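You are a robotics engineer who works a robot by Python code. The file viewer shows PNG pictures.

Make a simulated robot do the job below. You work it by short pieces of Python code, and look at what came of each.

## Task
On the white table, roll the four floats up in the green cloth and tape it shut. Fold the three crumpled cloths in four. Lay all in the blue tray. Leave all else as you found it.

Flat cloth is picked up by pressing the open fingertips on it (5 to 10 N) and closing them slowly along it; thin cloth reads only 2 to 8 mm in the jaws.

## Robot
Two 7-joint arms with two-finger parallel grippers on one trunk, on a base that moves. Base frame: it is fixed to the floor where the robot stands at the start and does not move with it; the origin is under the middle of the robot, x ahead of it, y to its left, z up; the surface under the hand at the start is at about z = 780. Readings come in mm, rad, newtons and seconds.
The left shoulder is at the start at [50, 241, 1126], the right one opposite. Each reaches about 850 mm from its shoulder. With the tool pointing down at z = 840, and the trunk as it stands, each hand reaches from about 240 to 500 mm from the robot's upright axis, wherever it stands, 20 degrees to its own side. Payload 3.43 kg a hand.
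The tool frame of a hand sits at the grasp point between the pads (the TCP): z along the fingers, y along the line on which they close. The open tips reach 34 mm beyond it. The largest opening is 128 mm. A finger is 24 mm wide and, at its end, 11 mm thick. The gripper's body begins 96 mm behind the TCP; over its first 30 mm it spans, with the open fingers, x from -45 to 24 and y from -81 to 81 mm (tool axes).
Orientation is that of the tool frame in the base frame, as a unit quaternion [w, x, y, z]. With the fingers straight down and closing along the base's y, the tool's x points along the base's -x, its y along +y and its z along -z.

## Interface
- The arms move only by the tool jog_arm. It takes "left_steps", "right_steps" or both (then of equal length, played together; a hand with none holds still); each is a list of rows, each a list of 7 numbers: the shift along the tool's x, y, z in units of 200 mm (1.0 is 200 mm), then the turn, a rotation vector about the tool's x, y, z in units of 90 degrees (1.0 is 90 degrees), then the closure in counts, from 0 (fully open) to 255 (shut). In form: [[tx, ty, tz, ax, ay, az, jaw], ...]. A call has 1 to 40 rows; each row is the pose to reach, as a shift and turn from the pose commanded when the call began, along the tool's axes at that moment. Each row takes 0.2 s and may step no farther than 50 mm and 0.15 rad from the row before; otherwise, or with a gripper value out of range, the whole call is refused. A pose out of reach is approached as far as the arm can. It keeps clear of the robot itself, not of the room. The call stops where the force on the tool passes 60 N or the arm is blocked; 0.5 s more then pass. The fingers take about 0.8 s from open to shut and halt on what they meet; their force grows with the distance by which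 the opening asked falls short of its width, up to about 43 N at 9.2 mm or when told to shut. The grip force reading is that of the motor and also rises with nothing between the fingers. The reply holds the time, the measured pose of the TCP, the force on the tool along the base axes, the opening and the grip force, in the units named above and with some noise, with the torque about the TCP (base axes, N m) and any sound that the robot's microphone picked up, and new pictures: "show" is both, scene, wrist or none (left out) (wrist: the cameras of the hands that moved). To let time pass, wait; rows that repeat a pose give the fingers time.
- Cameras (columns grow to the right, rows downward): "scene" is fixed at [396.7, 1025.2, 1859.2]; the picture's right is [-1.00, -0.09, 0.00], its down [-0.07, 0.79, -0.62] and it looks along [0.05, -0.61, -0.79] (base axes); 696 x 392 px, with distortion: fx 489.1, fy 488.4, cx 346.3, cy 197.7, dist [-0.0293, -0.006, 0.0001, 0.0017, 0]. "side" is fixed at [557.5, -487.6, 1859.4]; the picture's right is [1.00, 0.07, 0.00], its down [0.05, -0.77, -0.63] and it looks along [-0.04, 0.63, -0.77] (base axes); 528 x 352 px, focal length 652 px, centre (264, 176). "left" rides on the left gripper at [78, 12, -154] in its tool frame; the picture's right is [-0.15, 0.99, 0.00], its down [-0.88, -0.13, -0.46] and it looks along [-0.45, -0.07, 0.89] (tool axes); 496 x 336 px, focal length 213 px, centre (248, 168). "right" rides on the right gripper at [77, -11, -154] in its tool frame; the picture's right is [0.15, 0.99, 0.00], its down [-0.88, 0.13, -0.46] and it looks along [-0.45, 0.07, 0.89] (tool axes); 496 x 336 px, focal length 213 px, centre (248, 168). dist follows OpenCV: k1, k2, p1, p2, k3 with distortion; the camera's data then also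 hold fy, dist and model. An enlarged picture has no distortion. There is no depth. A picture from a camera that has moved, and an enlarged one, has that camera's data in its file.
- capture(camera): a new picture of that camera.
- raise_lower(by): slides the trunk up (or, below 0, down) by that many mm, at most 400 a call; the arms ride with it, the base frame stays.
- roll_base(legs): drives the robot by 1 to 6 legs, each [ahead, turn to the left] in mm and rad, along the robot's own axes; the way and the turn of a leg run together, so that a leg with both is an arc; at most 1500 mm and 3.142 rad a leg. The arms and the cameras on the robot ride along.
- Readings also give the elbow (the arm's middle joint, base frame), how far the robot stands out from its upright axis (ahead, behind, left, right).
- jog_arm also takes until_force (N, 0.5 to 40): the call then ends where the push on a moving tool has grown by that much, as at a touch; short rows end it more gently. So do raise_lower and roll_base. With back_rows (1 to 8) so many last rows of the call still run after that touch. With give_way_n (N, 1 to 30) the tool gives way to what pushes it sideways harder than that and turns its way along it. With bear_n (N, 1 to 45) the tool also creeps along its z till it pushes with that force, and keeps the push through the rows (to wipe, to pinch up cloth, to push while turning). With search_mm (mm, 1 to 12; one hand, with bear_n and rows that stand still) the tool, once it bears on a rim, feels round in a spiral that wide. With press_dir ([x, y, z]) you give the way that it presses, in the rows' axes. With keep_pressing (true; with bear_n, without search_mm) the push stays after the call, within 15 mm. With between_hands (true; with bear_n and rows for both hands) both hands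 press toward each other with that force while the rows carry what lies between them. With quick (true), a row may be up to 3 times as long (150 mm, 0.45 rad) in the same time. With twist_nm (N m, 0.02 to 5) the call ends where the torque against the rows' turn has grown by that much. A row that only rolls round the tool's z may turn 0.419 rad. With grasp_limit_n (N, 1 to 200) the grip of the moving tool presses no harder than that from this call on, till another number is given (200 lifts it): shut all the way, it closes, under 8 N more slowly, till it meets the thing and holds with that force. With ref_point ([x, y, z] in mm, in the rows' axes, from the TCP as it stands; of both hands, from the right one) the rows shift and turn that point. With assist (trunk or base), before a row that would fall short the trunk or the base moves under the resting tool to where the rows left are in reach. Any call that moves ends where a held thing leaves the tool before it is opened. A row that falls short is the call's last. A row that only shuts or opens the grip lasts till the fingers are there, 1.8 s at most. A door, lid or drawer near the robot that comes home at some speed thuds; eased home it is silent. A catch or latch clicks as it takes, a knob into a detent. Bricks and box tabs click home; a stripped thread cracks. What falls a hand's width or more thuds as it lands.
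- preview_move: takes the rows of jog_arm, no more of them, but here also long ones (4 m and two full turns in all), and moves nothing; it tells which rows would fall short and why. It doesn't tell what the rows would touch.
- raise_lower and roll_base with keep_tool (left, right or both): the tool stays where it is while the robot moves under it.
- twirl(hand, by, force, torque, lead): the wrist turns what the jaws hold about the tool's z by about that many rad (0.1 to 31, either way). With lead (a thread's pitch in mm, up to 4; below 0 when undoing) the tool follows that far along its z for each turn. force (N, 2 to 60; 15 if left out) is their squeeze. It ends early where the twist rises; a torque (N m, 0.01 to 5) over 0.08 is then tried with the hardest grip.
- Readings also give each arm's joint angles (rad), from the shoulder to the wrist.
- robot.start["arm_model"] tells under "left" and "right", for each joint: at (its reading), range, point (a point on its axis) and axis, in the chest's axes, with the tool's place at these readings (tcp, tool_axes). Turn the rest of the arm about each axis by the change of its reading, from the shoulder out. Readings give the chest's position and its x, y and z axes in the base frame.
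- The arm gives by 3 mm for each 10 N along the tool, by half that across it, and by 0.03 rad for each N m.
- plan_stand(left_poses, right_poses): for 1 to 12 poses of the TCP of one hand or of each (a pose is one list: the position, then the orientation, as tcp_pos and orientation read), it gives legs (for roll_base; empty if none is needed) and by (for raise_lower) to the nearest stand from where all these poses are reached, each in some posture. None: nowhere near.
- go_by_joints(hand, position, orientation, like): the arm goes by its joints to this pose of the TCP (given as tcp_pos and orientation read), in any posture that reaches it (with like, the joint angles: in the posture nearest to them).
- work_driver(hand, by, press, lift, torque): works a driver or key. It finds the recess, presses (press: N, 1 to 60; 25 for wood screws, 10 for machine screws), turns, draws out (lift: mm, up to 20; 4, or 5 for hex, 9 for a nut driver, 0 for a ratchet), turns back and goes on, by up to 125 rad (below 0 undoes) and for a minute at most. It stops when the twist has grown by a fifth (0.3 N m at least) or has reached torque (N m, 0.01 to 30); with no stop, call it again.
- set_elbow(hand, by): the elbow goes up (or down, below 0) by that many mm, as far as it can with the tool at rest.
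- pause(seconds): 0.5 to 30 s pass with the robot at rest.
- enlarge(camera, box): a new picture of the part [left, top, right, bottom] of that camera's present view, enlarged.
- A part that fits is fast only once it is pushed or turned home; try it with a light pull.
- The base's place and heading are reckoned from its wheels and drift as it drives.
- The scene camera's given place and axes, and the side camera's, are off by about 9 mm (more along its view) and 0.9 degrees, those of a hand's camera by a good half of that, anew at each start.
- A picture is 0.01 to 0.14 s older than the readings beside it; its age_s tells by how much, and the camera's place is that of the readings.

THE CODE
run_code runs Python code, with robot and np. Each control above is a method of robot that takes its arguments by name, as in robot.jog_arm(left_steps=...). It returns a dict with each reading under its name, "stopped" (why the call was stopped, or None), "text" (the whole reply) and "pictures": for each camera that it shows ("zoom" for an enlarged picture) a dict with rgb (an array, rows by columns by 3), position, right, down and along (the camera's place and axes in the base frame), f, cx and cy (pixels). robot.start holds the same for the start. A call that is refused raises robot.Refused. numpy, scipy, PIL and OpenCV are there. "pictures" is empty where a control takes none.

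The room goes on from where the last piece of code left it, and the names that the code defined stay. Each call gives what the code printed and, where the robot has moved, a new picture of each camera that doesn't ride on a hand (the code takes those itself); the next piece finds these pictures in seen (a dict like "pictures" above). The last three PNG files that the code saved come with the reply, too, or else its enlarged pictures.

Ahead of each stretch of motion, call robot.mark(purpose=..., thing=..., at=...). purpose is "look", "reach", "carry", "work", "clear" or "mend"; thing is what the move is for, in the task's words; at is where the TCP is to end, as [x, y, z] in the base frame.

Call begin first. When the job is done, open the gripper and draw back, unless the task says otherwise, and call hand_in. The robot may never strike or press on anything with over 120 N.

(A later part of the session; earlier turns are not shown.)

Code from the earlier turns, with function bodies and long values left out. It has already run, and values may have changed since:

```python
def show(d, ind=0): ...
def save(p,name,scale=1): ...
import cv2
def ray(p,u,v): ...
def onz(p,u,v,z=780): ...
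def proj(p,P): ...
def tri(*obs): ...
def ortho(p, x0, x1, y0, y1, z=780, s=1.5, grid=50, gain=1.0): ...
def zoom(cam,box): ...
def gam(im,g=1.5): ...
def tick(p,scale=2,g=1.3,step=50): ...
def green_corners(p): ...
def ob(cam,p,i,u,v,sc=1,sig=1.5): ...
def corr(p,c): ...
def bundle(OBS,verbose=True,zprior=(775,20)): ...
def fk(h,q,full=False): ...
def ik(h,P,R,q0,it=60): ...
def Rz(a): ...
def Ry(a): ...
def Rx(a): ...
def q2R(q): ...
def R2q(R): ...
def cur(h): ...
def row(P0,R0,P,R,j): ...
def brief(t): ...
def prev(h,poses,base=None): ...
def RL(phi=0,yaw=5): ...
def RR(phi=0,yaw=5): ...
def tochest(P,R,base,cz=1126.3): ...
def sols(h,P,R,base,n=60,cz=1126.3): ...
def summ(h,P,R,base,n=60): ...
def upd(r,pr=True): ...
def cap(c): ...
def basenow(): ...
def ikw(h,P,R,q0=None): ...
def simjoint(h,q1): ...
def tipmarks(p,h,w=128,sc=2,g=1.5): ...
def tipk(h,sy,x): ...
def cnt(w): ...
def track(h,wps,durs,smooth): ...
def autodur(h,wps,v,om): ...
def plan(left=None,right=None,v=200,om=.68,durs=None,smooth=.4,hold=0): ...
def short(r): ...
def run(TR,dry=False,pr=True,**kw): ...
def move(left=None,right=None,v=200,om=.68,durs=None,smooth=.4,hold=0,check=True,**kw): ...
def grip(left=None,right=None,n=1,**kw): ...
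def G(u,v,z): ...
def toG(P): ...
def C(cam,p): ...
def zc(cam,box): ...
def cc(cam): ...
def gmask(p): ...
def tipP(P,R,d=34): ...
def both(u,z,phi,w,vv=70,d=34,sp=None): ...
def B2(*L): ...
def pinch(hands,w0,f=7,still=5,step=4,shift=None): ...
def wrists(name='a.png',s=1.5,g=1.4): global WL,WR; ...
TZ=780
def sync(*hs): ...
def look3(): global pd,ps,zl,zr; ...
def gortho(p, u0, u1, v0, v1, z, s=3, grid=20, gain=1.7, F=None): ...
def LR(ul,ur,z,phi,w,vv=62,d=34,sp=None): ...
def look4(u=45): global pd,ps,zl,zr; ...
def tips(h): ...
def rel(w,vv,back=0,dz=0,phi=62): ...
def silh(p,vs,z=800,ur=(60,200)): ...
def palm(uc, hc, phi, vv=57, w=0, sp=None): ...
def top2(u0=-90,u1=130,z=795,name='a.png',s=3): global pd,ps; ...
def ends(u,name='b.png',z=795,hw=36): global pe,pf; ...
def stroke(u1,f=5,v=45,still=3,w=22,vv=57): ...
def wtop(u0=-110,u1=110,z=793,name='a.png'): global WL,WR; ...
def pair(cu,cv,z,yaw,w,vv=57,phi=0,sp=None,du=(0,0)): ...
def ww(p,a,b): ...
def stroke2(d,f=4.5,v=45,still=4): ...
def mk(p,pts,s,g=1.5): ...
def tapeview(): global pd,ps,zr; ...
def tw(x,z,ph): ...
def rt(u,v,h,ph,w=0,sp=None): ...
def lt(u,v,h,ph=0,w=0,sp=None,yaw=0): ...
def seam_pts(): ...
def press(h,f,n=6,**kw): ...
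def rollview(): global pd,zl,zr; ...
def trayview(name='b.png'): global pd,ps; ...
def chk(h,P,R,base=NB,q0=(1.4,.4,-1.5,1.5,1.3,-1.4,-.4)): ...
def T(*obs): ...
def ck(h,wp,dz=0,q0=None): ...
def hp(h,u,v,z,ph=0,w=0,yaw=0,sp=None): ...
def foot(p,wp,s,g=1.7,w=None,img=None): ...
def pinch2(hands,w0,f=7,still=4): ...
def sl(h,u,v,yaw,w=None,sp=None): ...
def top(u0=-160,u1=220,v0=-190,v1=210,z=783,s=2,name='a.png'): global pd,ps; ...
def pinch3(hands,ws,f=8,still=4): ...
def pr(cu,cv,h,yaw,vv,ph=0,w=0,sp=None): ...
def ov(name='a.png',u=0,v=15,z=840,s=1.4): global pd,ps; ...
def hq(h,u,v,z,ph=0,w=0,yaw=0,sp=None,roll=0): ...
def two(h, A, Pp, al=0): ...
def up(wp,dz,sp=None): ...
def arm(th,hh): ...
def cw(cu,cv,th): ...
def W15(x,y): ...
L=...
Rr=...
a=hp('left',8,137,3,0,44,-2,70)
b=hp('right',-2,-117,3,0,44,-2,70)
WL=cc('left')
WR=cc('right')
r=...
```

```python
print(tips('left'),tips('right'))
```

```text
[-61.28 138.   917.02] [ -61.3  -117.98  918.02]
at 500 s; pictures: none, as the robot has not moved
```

```python
robot.mark(purpose="work",thing="grey cloth",at=[float(x) for x in G(78,10,TZ+45)])
r=move(**B2(pr(-48,10,120,0,127.2,-4,0,80),pr(-25,10,107,0,127.2,-8,0,110),pr(12,10,83,0,127.2,-14,0,130),pr(55,10,36,0,127.2,-22,0,130),pr(78,10,11,0,127.2,-28,0,90)))
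print(tips('left'),tips('right'))
top()
wrists('b.png')
```

```text
t=502.9 stopped=None
 left [548.9, 394.8, 820.7] err=[-1.5  0.2 -0.3] F=[2.4, -0.8, 0.2] w=2.8 g=7.8 q=[1.37, 0.32, -1.5, 1.04, 1.72, -1.85, -0.82]
 right [571.6, 140.6, 820.2] err=[-1.  -0.6 -0.8] F=[1.0, 1.1, 2.6] w=2.8 g=8.0 q=[1.37, 0.28, -1.5, 1.04, 1.74, -1.84, -0.78]
 left joints allow a turn about the tool's z of: [2.094, -3.84]
 right joints allow a turn about the tool's z of: [3.84, -2.094]
[ 76.54 137.58 790.68] [  77.04 -117.68  790.16]
at 504 s; pictures: scene, side, a.png, b.png
```

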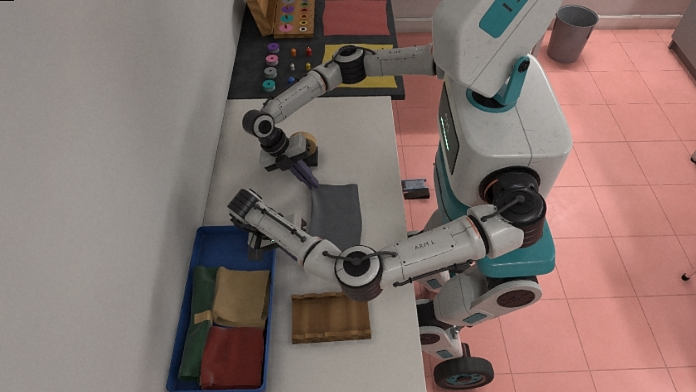

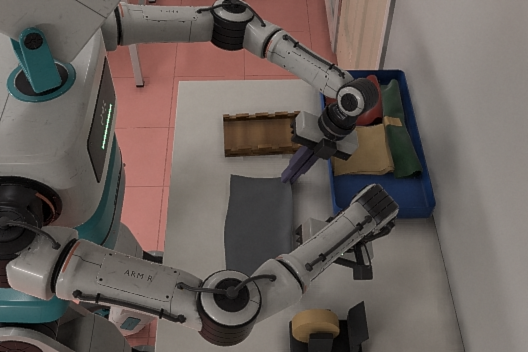

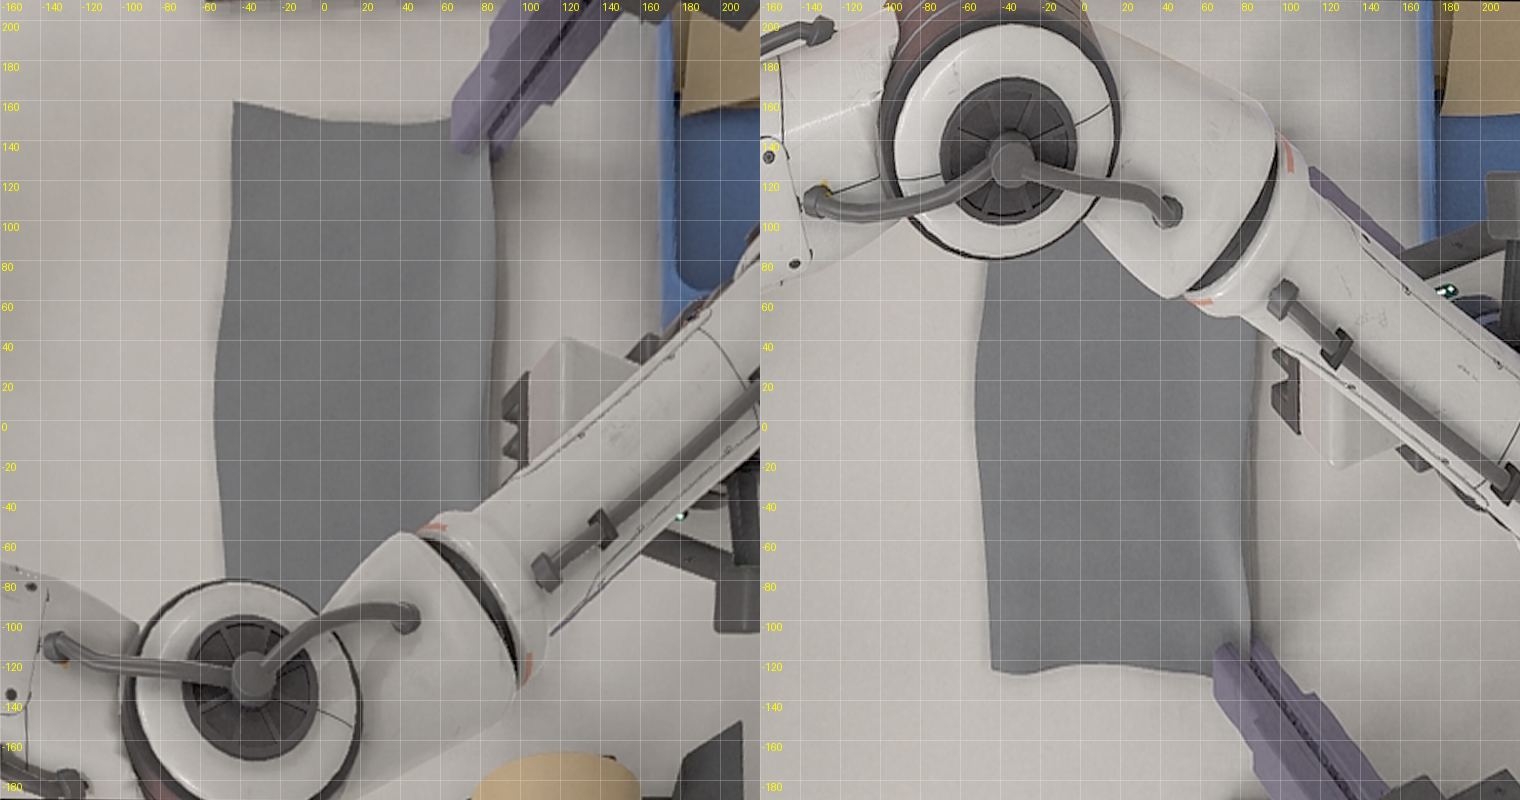

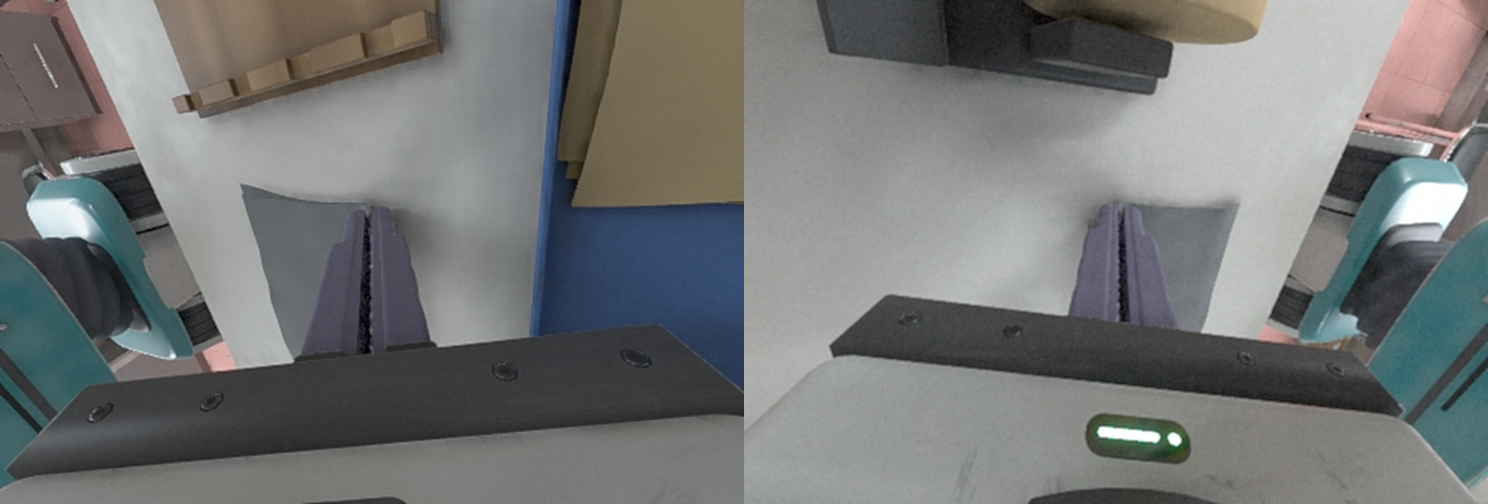

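```python
a=zc('side',[205,160,315,290]); b=zc('scene',[295,170,385,255])
def st(p,lo,hi):
    x=p['rgb'].astype(float); return np.clip((x-lo)/(hi-lo)*255,0,255).astype(np.uint8)
print(a['rgb'].shape,b['rgb'].shape)
save(st(a,30,130),'a.png',1.5); save(st(b,30,150),'b.png',1.5)
zl=zc('left',[130,100,290,260]); zr=zc('right',[215,100,375,260])
save(np.concatenate([gam(zl['rgb'],1.3),gam(zr['rgb'],1.3)],1),'c.png',1.5)
```

```text
(352, 528, 3) (390, 696, 3)
at 504 s; pictures: a.png, b.png, c.png
```

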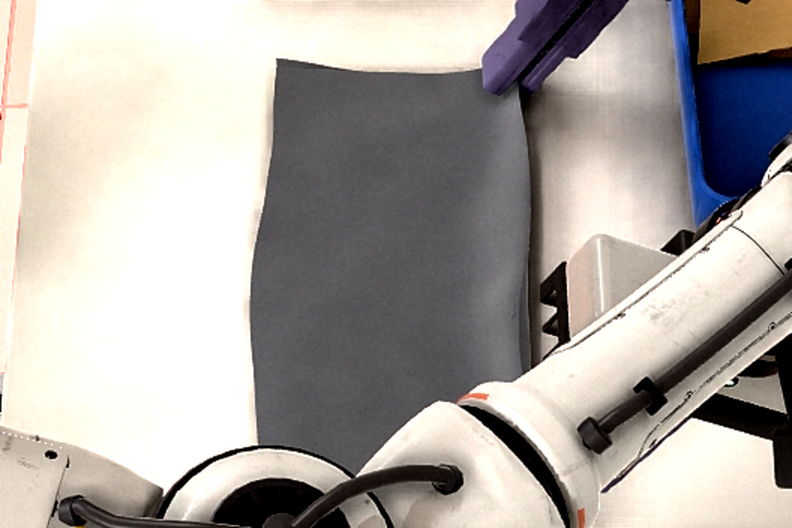

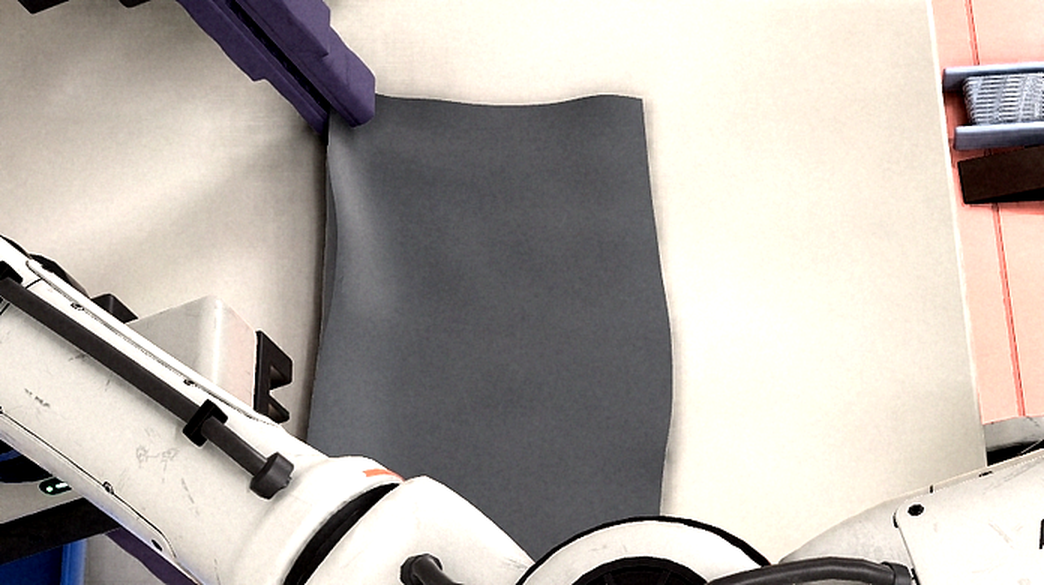

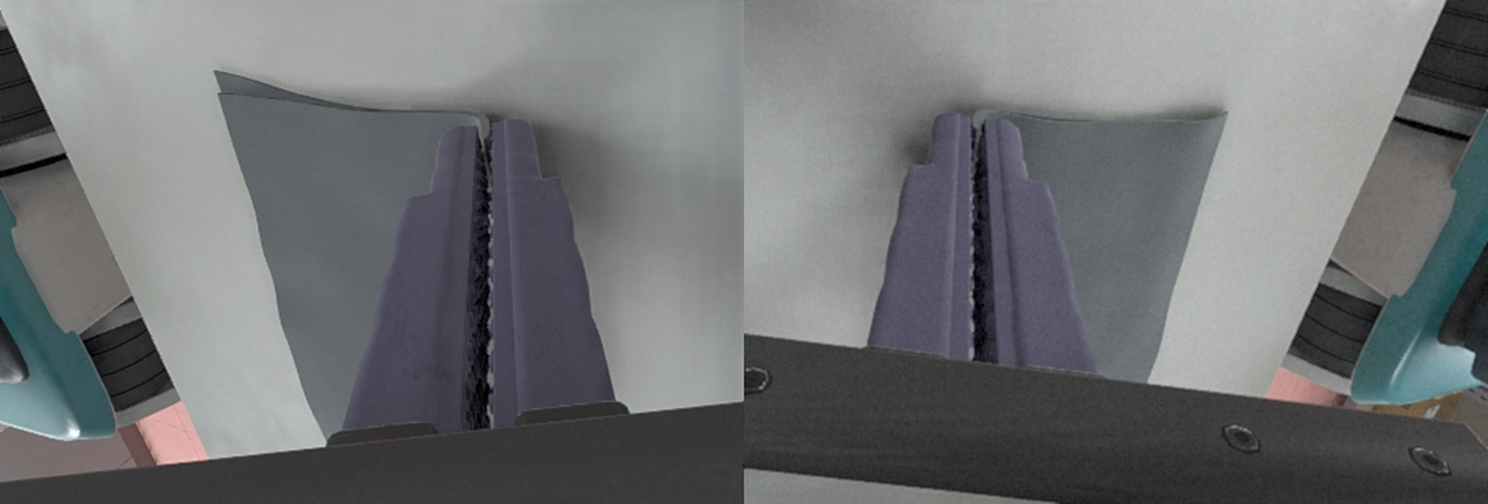

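```python
vv=127.2
robot.mark(purpose="clear",thing="grey cloth",at=[float(x) for x in G(108,10,TZ+74)])
move(**B2(pr(80,10,13,0,vv,-28,16,30)),smooth=.2,hold=1)
move(**B2(pr(96,10,11,0,vv,-16,20,60),pr(108,10,5,0,vv,-3,22,50),pr(109,10,4,0,vv,0,22,20),pr(108,10,40,0,126,0,26,110)))
top()
wrists('b.png')
```

```text
t=504.5 stopped=None
 left [551.6, 395.2, 822.5] err=[-0.8  0.4 -0.5] F=[1.5, 0.3, 0.2] w=15.8 g=0.1 q=[1.37, 0.31, -1.49, 1.02, 1.72, -1.86, -0.83]
 right [574.7, 140.8, 822.7] err=[ 0.2 -0.5 -0.3] F=[0.8, 0.9, 1.0] w=15.8 g=0.0 q=[1.37, 0.28, -1.5, 1.02, 1.74, -1.84, -0.79]
 left joints allow a turn about the tool's z of: [2.094, -3.84]
 right joints allow a turn about the tool's z of: [3.84, -2.094]
t=506.7 stopped=None
 left [564.2, 394.8, 853.8] err=[-0.3  0.2 -0.2] F=[2.7, 0.4, 0.8] w=26.0 g=0.0 q=[1.47, 0.55, -1.52, 1.62, 1.48, -1.58, -0.52]
 right [587.0, 143.4, 853.9] err=[ 0.6 -0.2 -0.1] F=[-1.0, 0.6, -0.9] w=25.8 g=0.2 q=[1.47, 0.5, -1.51, 1.6, 1.48, -1.59, -0.46]
 left joints allow a turn about the tool's z of: [2.443, -3.491]
 right joints allow a turn about the tool's z of: [3.491, -2.443]
at 507 s; pictures: scene, side, a.png, b.png
```

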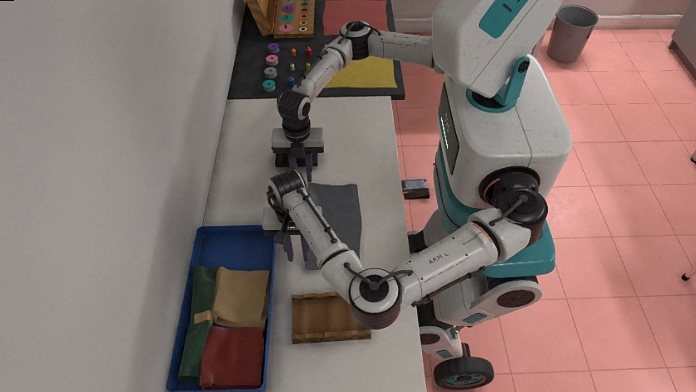

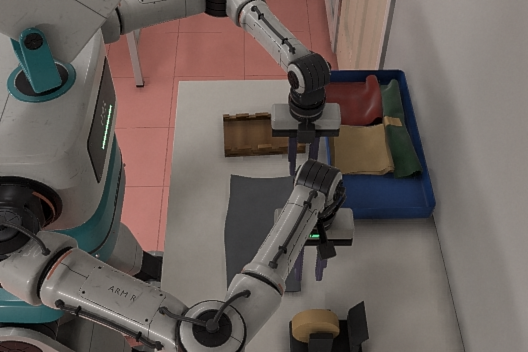

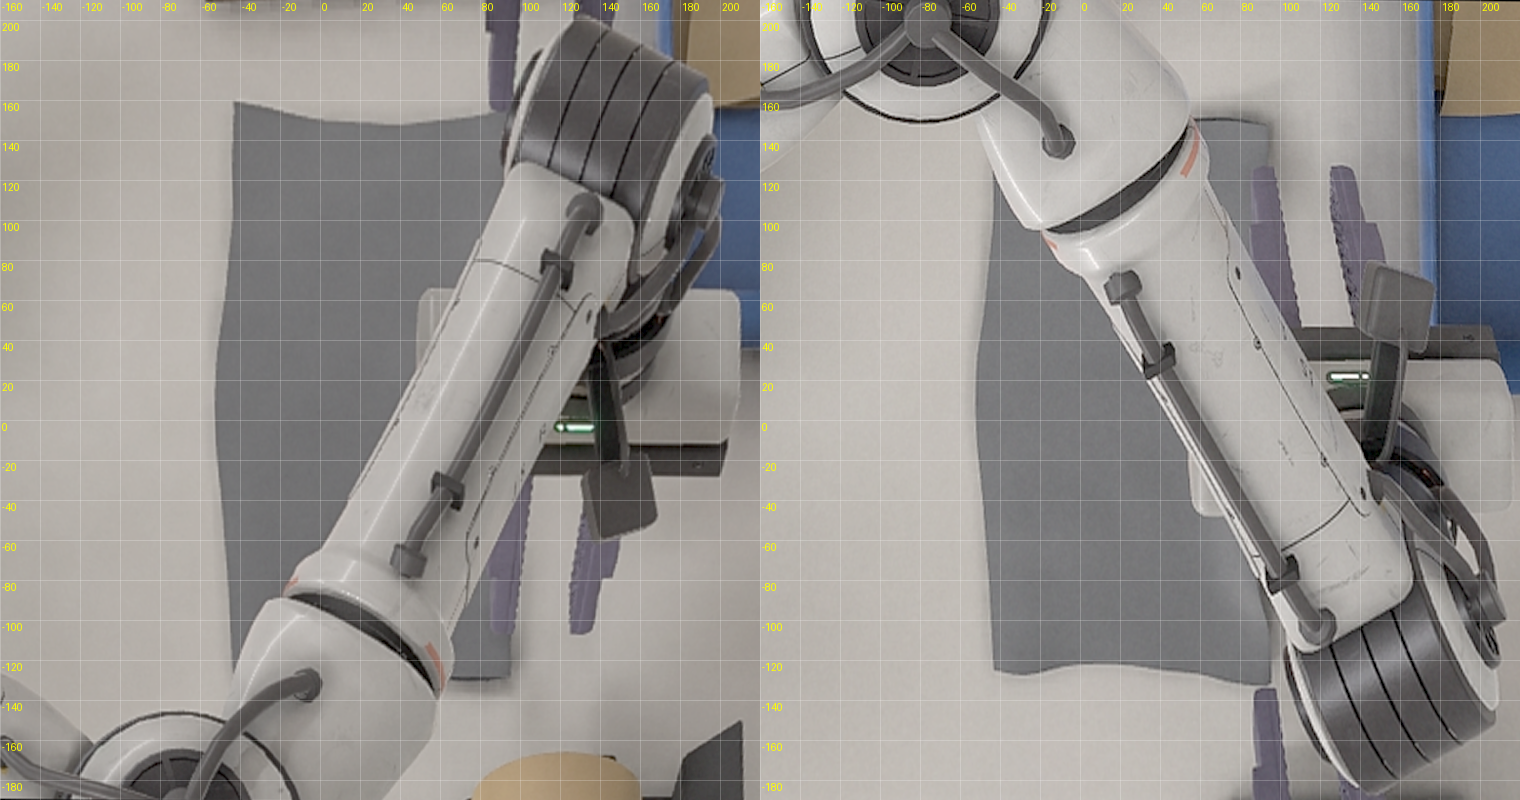

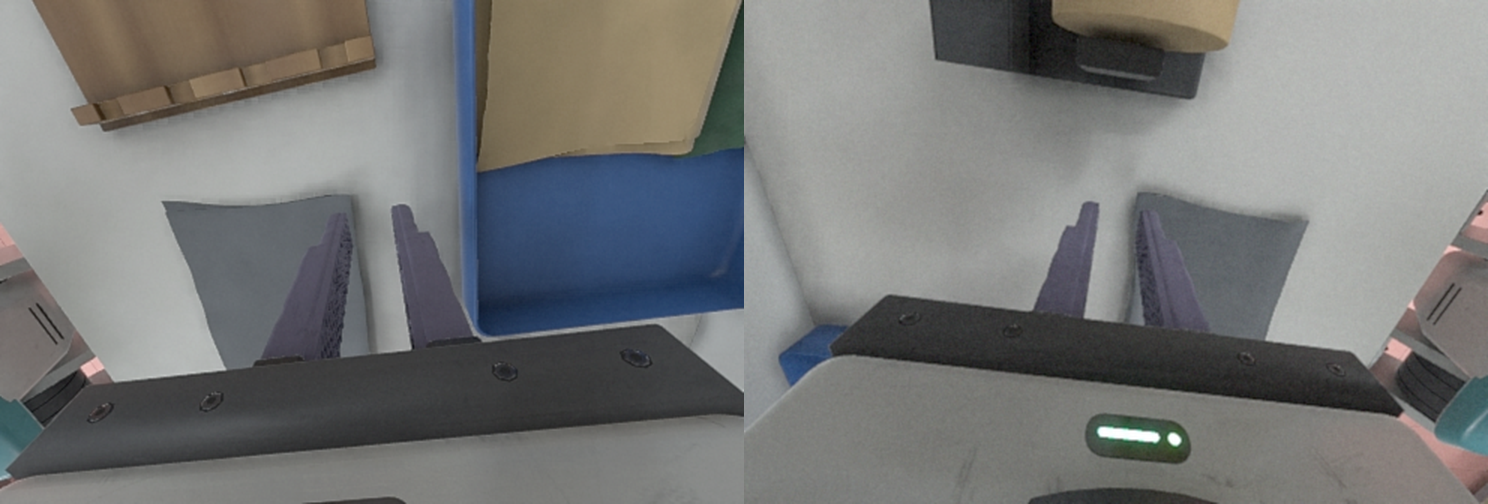

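```python
A1=gortho(WL,-80,130,60,180,783,3); A2=gortho(WR,-80,130,-160,-40,783,3)
save(np.concatenate([A1,A2],0),'c.png')
robot.mark(purpose="reach",thing="grey cloth",at=[float(x) for x in G(22,21,TZ+80)])
move(**B2(pr(85,11,62,-25,105,0,40),pr(48,14,62,-60,76,0,50),pr(22,21,46,-90,57,0,50)),om=.72)
wrists('b.png')
save(np.concatenate([gortho(WR,-90,130,-160,180,783,2.5),gortho(WL,-90,130,-160,180,783,2.5)],1),'a.png')
print(tips('left'),tips('right'))
```

```text
t=509.8 stopped=None
 left [544.7, 277.4, 858.7] err=[-0.9 -0.1 -1.3] F=[1.5, 0.0, 1.8] w=49.2 g=0.1 q=[1.5, 0.26, -1.54, 1.56, 1.5, -1.59, -1.86]
 right [431.8, 267.2, 859.1] err=[-0.2 -0.4 -0.9] F=[0.9, 0.2, -0.1] w=50.2 g=0.1 q=[1.45, 0.18, -1.52, 1.88, 1.47, -1.64, 1.7]
 left joints allow a turn about the tool's z of: [1.047, -2.793]
 right joints allow a turn about the tool's z of: [1.396, -2.618]
[ 78.03  21.1  824.7 ] [-35.2   20.57 825.1 ]
at 510 s; pictures: scene, side, c.png, b.png, a.png
```

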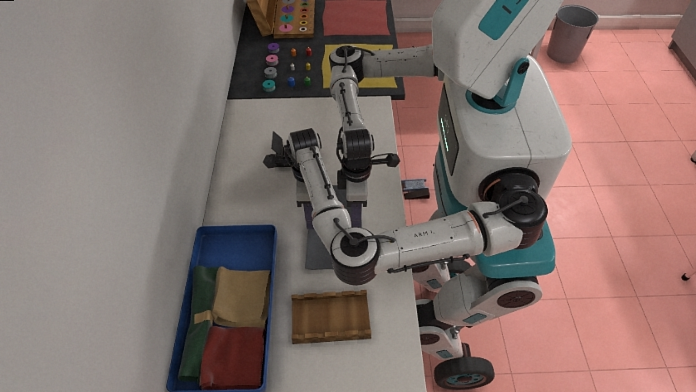

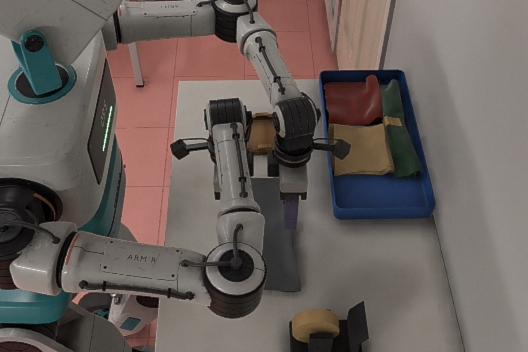

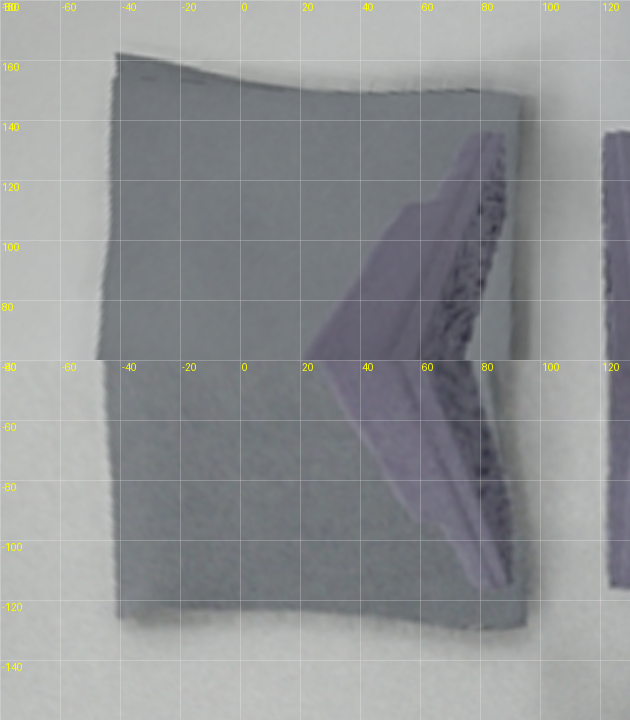

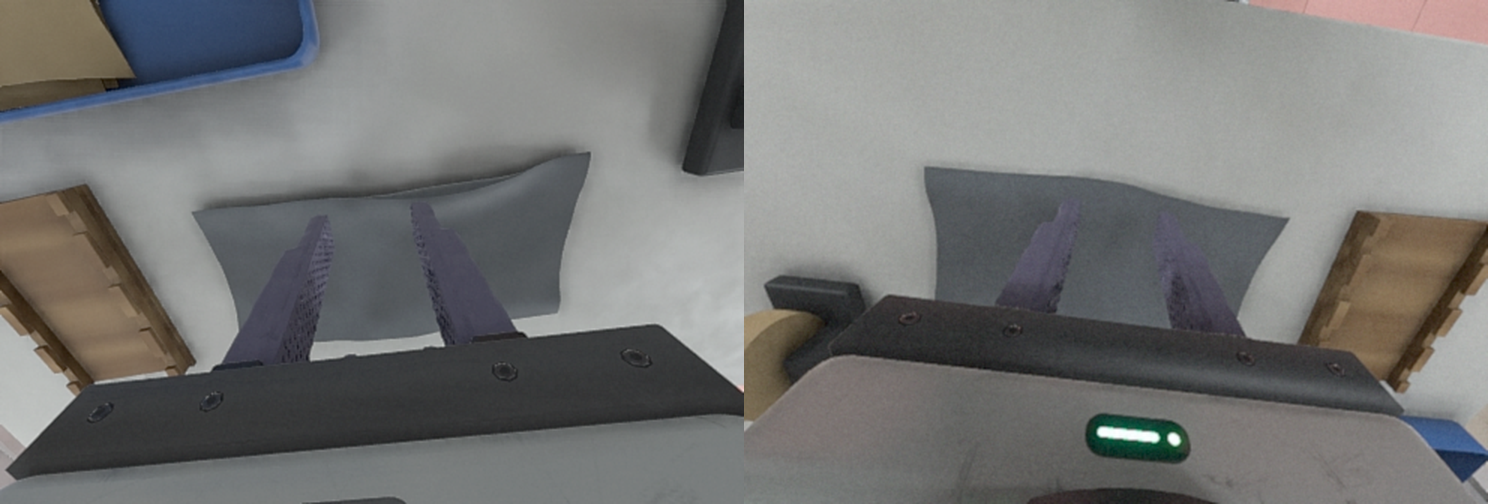

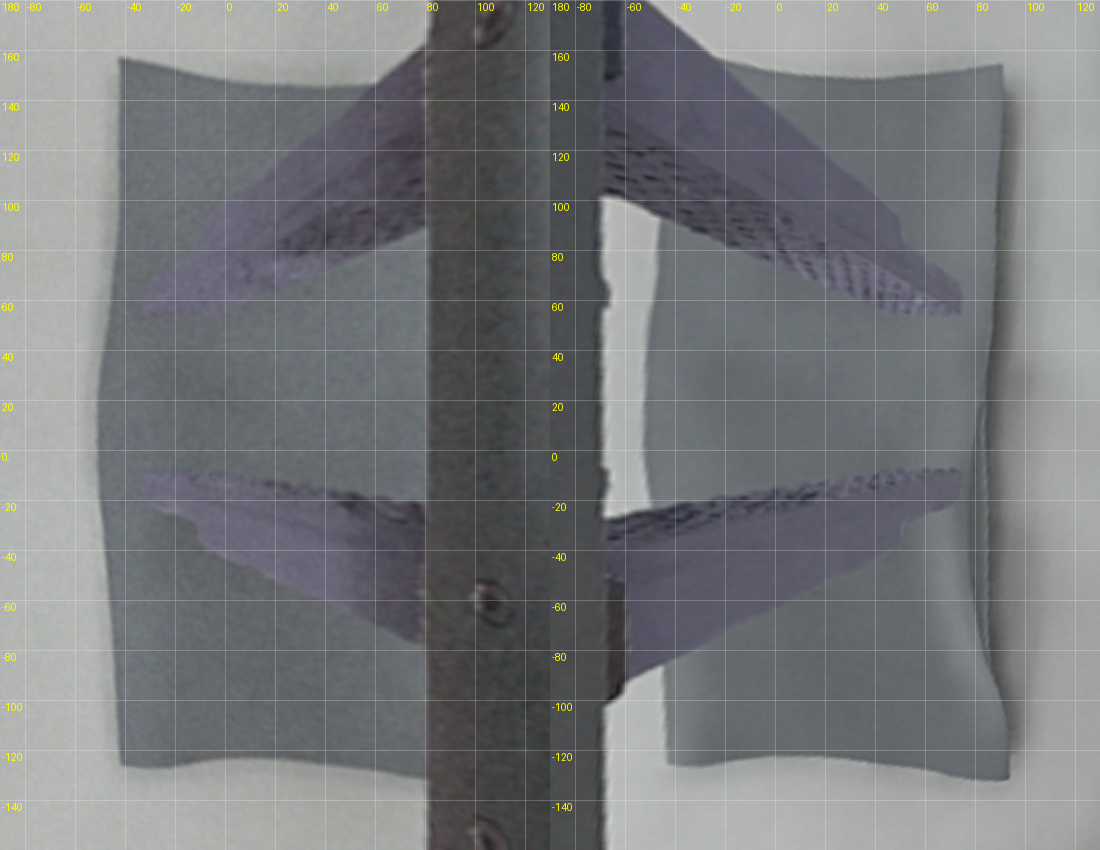

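```python
zl=zc('left',[230,80,410,200]); zr=zc('right',[110,90,380,200])
save(gam(zl['rgb'],1.4),'a.png',2.2); save(gam(zr['rgb'],1.4),'b.png',2.2)
top(-100,140,-160,180,783,2.5,'c.png')
```

```text
at 510 s; pictures: a.png, b.png, c.png
```

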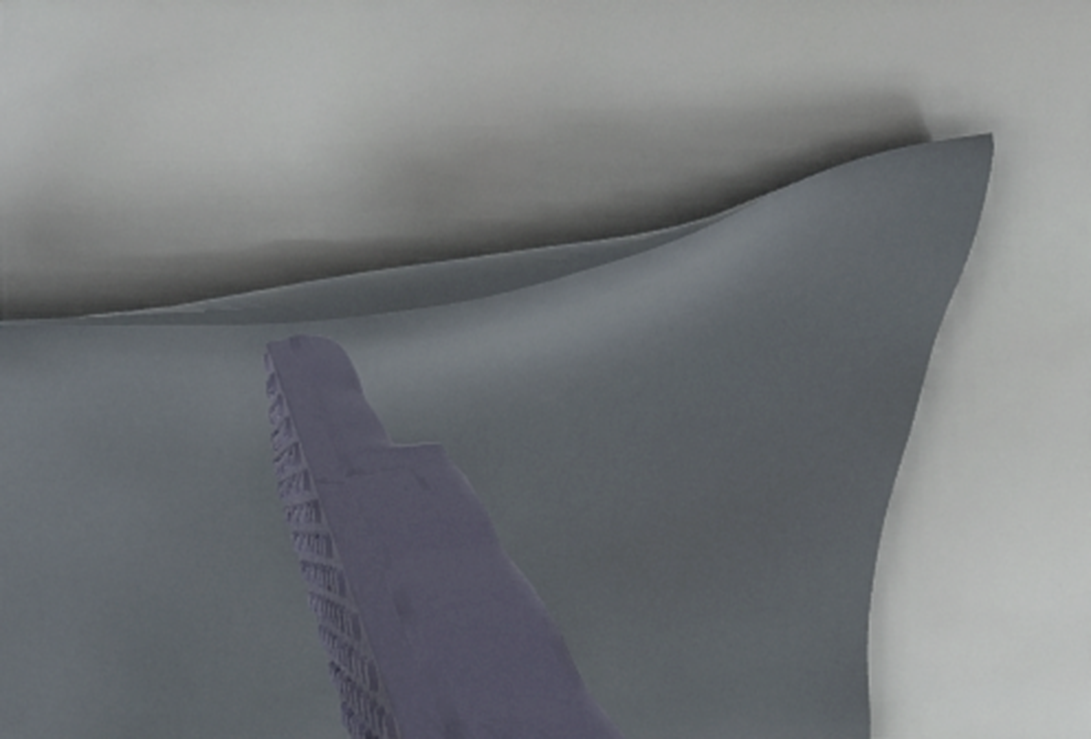

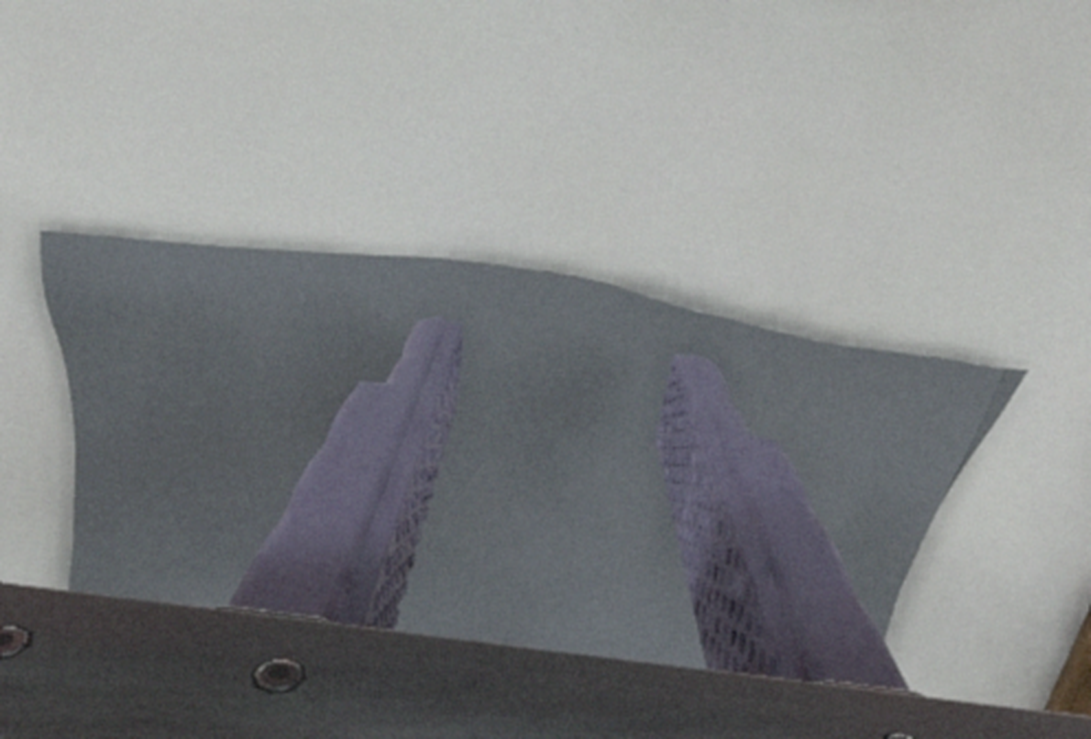

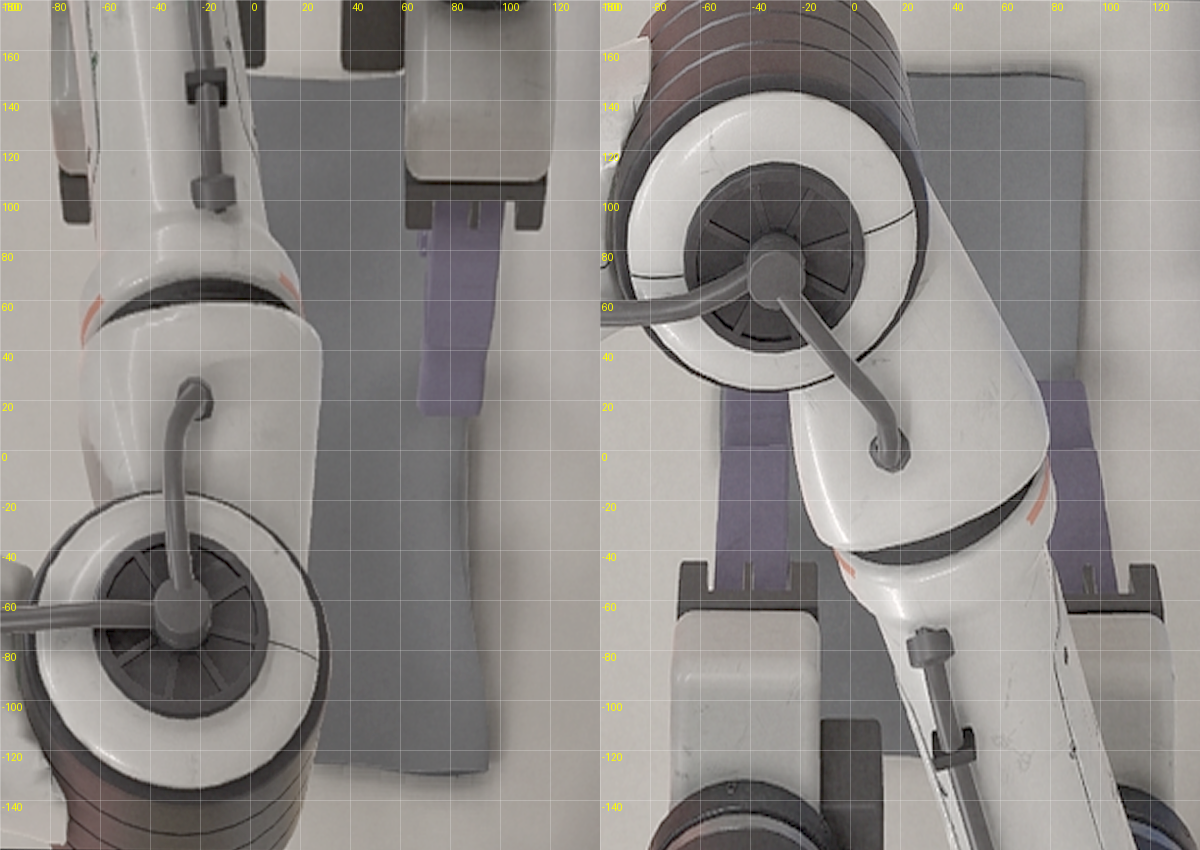

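```python
acc=[]
for k in range(6):
    z=zc('right',[110,90,380,220]); acc.append(gortho(z,-80,90,-150,180,783,3,grid=1000,gain=1.0).astype(float))
M=np.mean(acc,0).mean(-1); M=cv2.GaussianBlur(M,(0,0),2.5)
c=np.median(M[400:500,100:300]); print(c)
im=np.clip((M-(c-16))/32*255,0,255).astype(np.uint8)
acc=[]
for k in range(6):
    z=zc('left',[120,80,410,240]); acc.append(gortho(z,-70,110,-150,180,783,3,grid=1000,gain=1.0).astype(float))
M=np.mean(acc,0).mean(-1); M=cv2.GaussianBlur(M,(0,0),2.5)
c=np.median(M[400:500,100:300]); print(c)
im2=np.clip((M-(c-16))/32*255,0,255).astype(np.uint8)
save(np.concatenate([im,im2],1),'a.png')
```

```text
70.39075335174027
65.41201993187136
at 510 s; pictures: a.png
```

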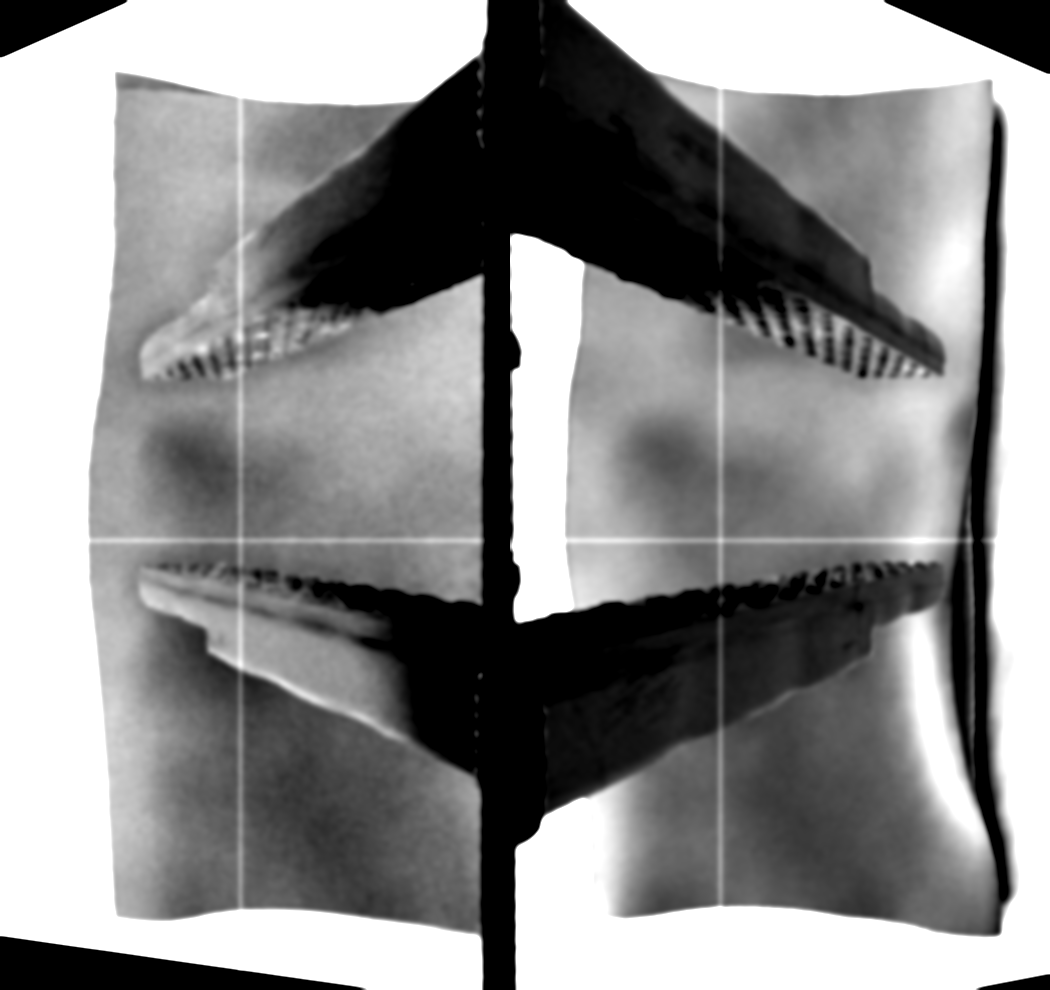

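```python
robot.mark(purpose="reach",thing="grey cloth",at=[float(x) for x in G(19,22,TZ+36)])
move(**B2(pr(19,22,18,-90,56.3,0,48,80),pr(19,22,5,-90,56.3,0,48,40)))
robot.mark(purpose="work",thing="grey cloth",at=[float(x) for x in G(19,22,TZ+34)])
pinch3(['left','right'],[38,26,14,0],f=8)
print(tips('left'),tips('right'))
wrists('b.png')
```

```text
t=511.7 stopped=None
 left [541.0, 278.6, 817.9] err=[-0.8  0.4 -1.1] F=[1.7, 0.1, 2.4] w=48.2 g=0.0 q=[1.43, 0.27, -1.59, 1.56, 1.44, -1.52, -1.86]
 right [430.1, 267.8, 818.2] err=[ 0.4 -0.6 -0.8] F=[0.4, -0.1, 1.8] w=47.2 g=0.1 q=[1.38, 0.18, -1.59, 1.86, 1.38, -1.57, 1.69]
 left joints allow a turn about the tool's z of: [1.047, -2.793]
 right joints allow a turn about the tool's z of: [1.396, -2.618]
t=519.8 stopped=None
 left [540.9, 277.9, 816.3] err=[0. 0. 0.] F=[0.3, 0.2, 6.4] w=8.2 g=14.1 q=[1.43, 0.27, -1.59, 1.56, 1.43, -1.51, -1.86]
 right [430.2, 268.3, 817.5] err=[0. 0. 0.] F=[1.1, 0.2, 8.5] w=2.5 g=43.2 q=[1.38, 0.18, -1.59, 1.85, 1.37, -1.58, 1.69]
 left_mean force: [0.83, 1.35, 7.55]
 right_mean force: [0.98, -0.15, 7.7]
 left joints allow a turn about the tool's z of: [1.047, -2.793]
 right joints allow a turn about the tool's z of: [1.396, -2.618]
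[ 74.48  21.78 782.3 ] [-36.71  21.67 783.5 ]
at 520 s; pictures: scene, side, b.png
```

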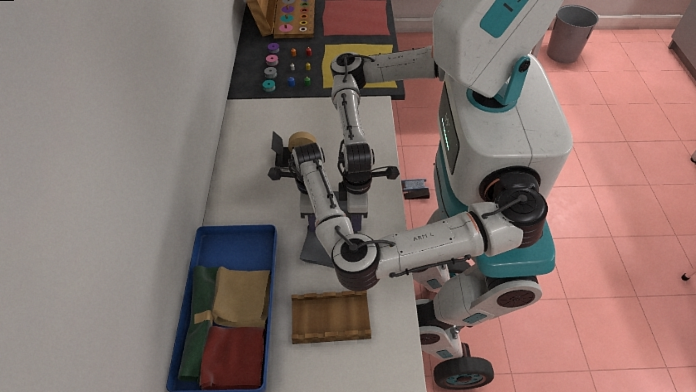

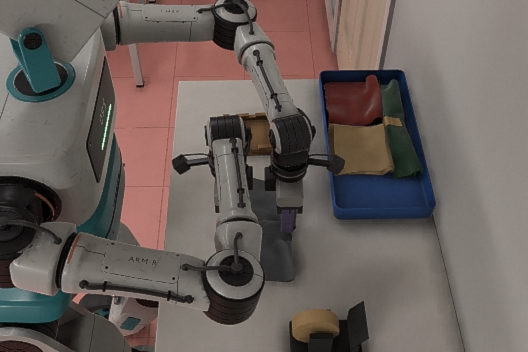

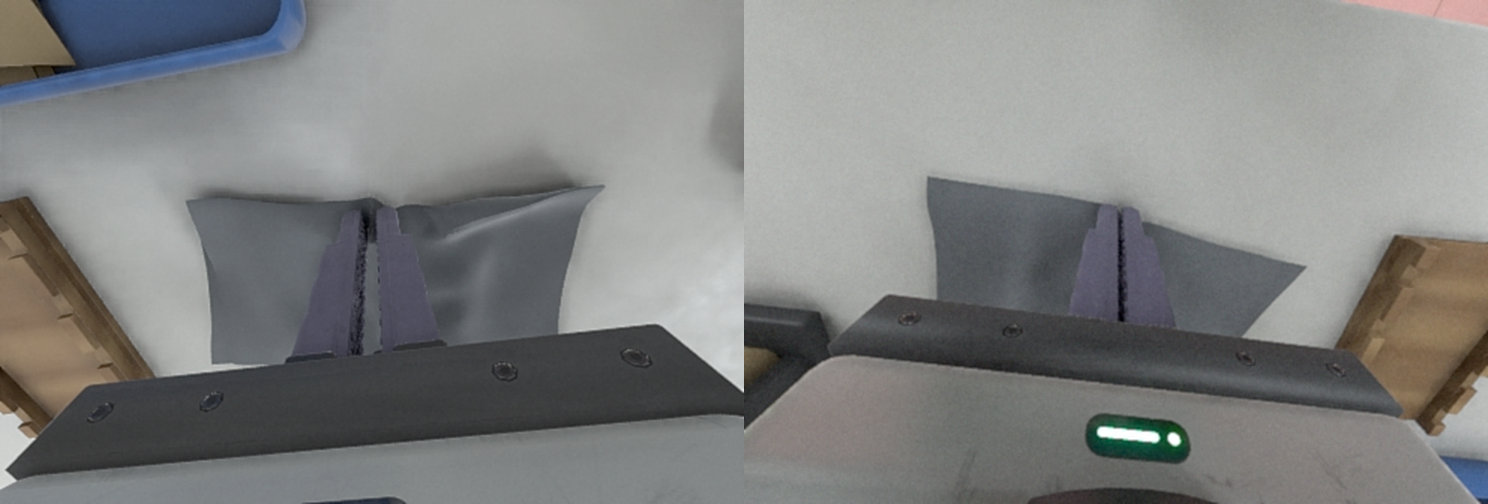

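```python
zl=zc('left',[110,90,420,260]); zr=zc('right',[100,90,400,230])
save(gam(zl['rgb'],1.5),'a.png',2.2); save(gam(zr['rgb'],1.5),'b.png',2.2)
top(-100,140,-160,180,783,2.5,'c.png')
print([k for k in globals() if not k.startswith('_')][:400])
```

```text
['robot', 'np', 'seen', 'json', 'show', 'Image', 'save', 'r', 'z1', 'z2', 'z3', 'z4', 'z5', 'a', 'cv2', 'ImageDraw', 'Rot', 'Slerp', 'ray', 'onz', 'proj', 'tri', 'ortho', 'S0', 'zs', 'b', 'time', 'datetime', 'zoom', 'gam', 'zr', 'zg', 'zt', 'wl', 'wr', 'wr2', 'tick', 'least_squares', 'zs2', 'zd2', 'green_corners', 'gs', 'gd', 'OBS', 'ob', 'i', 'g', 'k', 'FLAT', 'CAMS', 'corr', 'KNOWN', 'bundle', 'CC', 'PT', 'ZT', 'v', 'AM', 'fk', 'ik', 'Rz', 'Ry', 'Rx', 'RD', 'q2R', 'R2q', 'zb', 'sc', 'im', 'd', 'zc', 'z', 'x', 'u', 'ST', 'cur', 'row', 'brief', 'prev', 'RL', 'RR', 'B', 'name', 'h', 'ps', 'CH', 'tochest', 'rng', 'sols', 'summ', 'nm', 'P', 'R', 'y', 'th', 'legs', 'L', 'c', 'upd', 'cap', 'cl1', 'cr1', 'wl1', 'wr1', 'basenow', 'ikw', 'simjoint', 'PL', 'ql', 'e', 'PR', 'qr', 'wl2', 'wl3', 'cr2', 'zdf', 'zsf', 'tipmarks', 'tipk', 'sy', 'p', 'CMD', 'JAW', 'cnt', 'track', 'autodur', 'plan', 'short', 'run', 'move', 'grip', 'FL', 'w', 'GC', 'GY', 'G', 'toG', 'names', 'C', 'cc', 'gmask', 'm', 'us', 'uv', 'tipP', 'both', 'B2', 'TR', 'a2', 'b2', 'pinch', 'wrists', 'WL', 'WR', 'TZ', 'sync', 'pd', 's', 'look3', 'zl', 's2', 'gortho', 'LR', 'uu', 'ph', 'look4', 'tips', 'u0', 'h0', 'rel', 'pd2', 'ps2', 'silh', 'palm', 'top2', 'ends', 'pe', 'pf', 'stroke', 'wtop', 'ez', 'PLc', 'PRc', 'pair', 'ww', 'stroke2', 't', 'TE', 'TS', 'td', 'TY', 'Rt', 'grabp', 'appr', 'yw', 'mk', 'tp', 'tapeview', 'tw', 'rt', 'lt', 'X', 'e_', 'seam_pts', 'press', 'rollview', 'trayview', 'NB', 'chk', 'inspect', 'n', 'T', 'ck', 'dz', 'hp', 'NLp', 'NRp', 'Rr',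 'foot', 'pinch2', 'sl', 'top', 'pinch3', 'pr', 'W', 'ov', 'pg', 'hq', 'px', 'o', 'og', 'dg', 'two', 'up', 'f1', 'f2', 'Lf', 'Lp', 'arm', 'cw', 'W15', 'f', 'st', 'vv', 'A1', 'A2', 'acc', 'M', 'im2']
at 520 s; pictures: a.png, b.png, c.png
```

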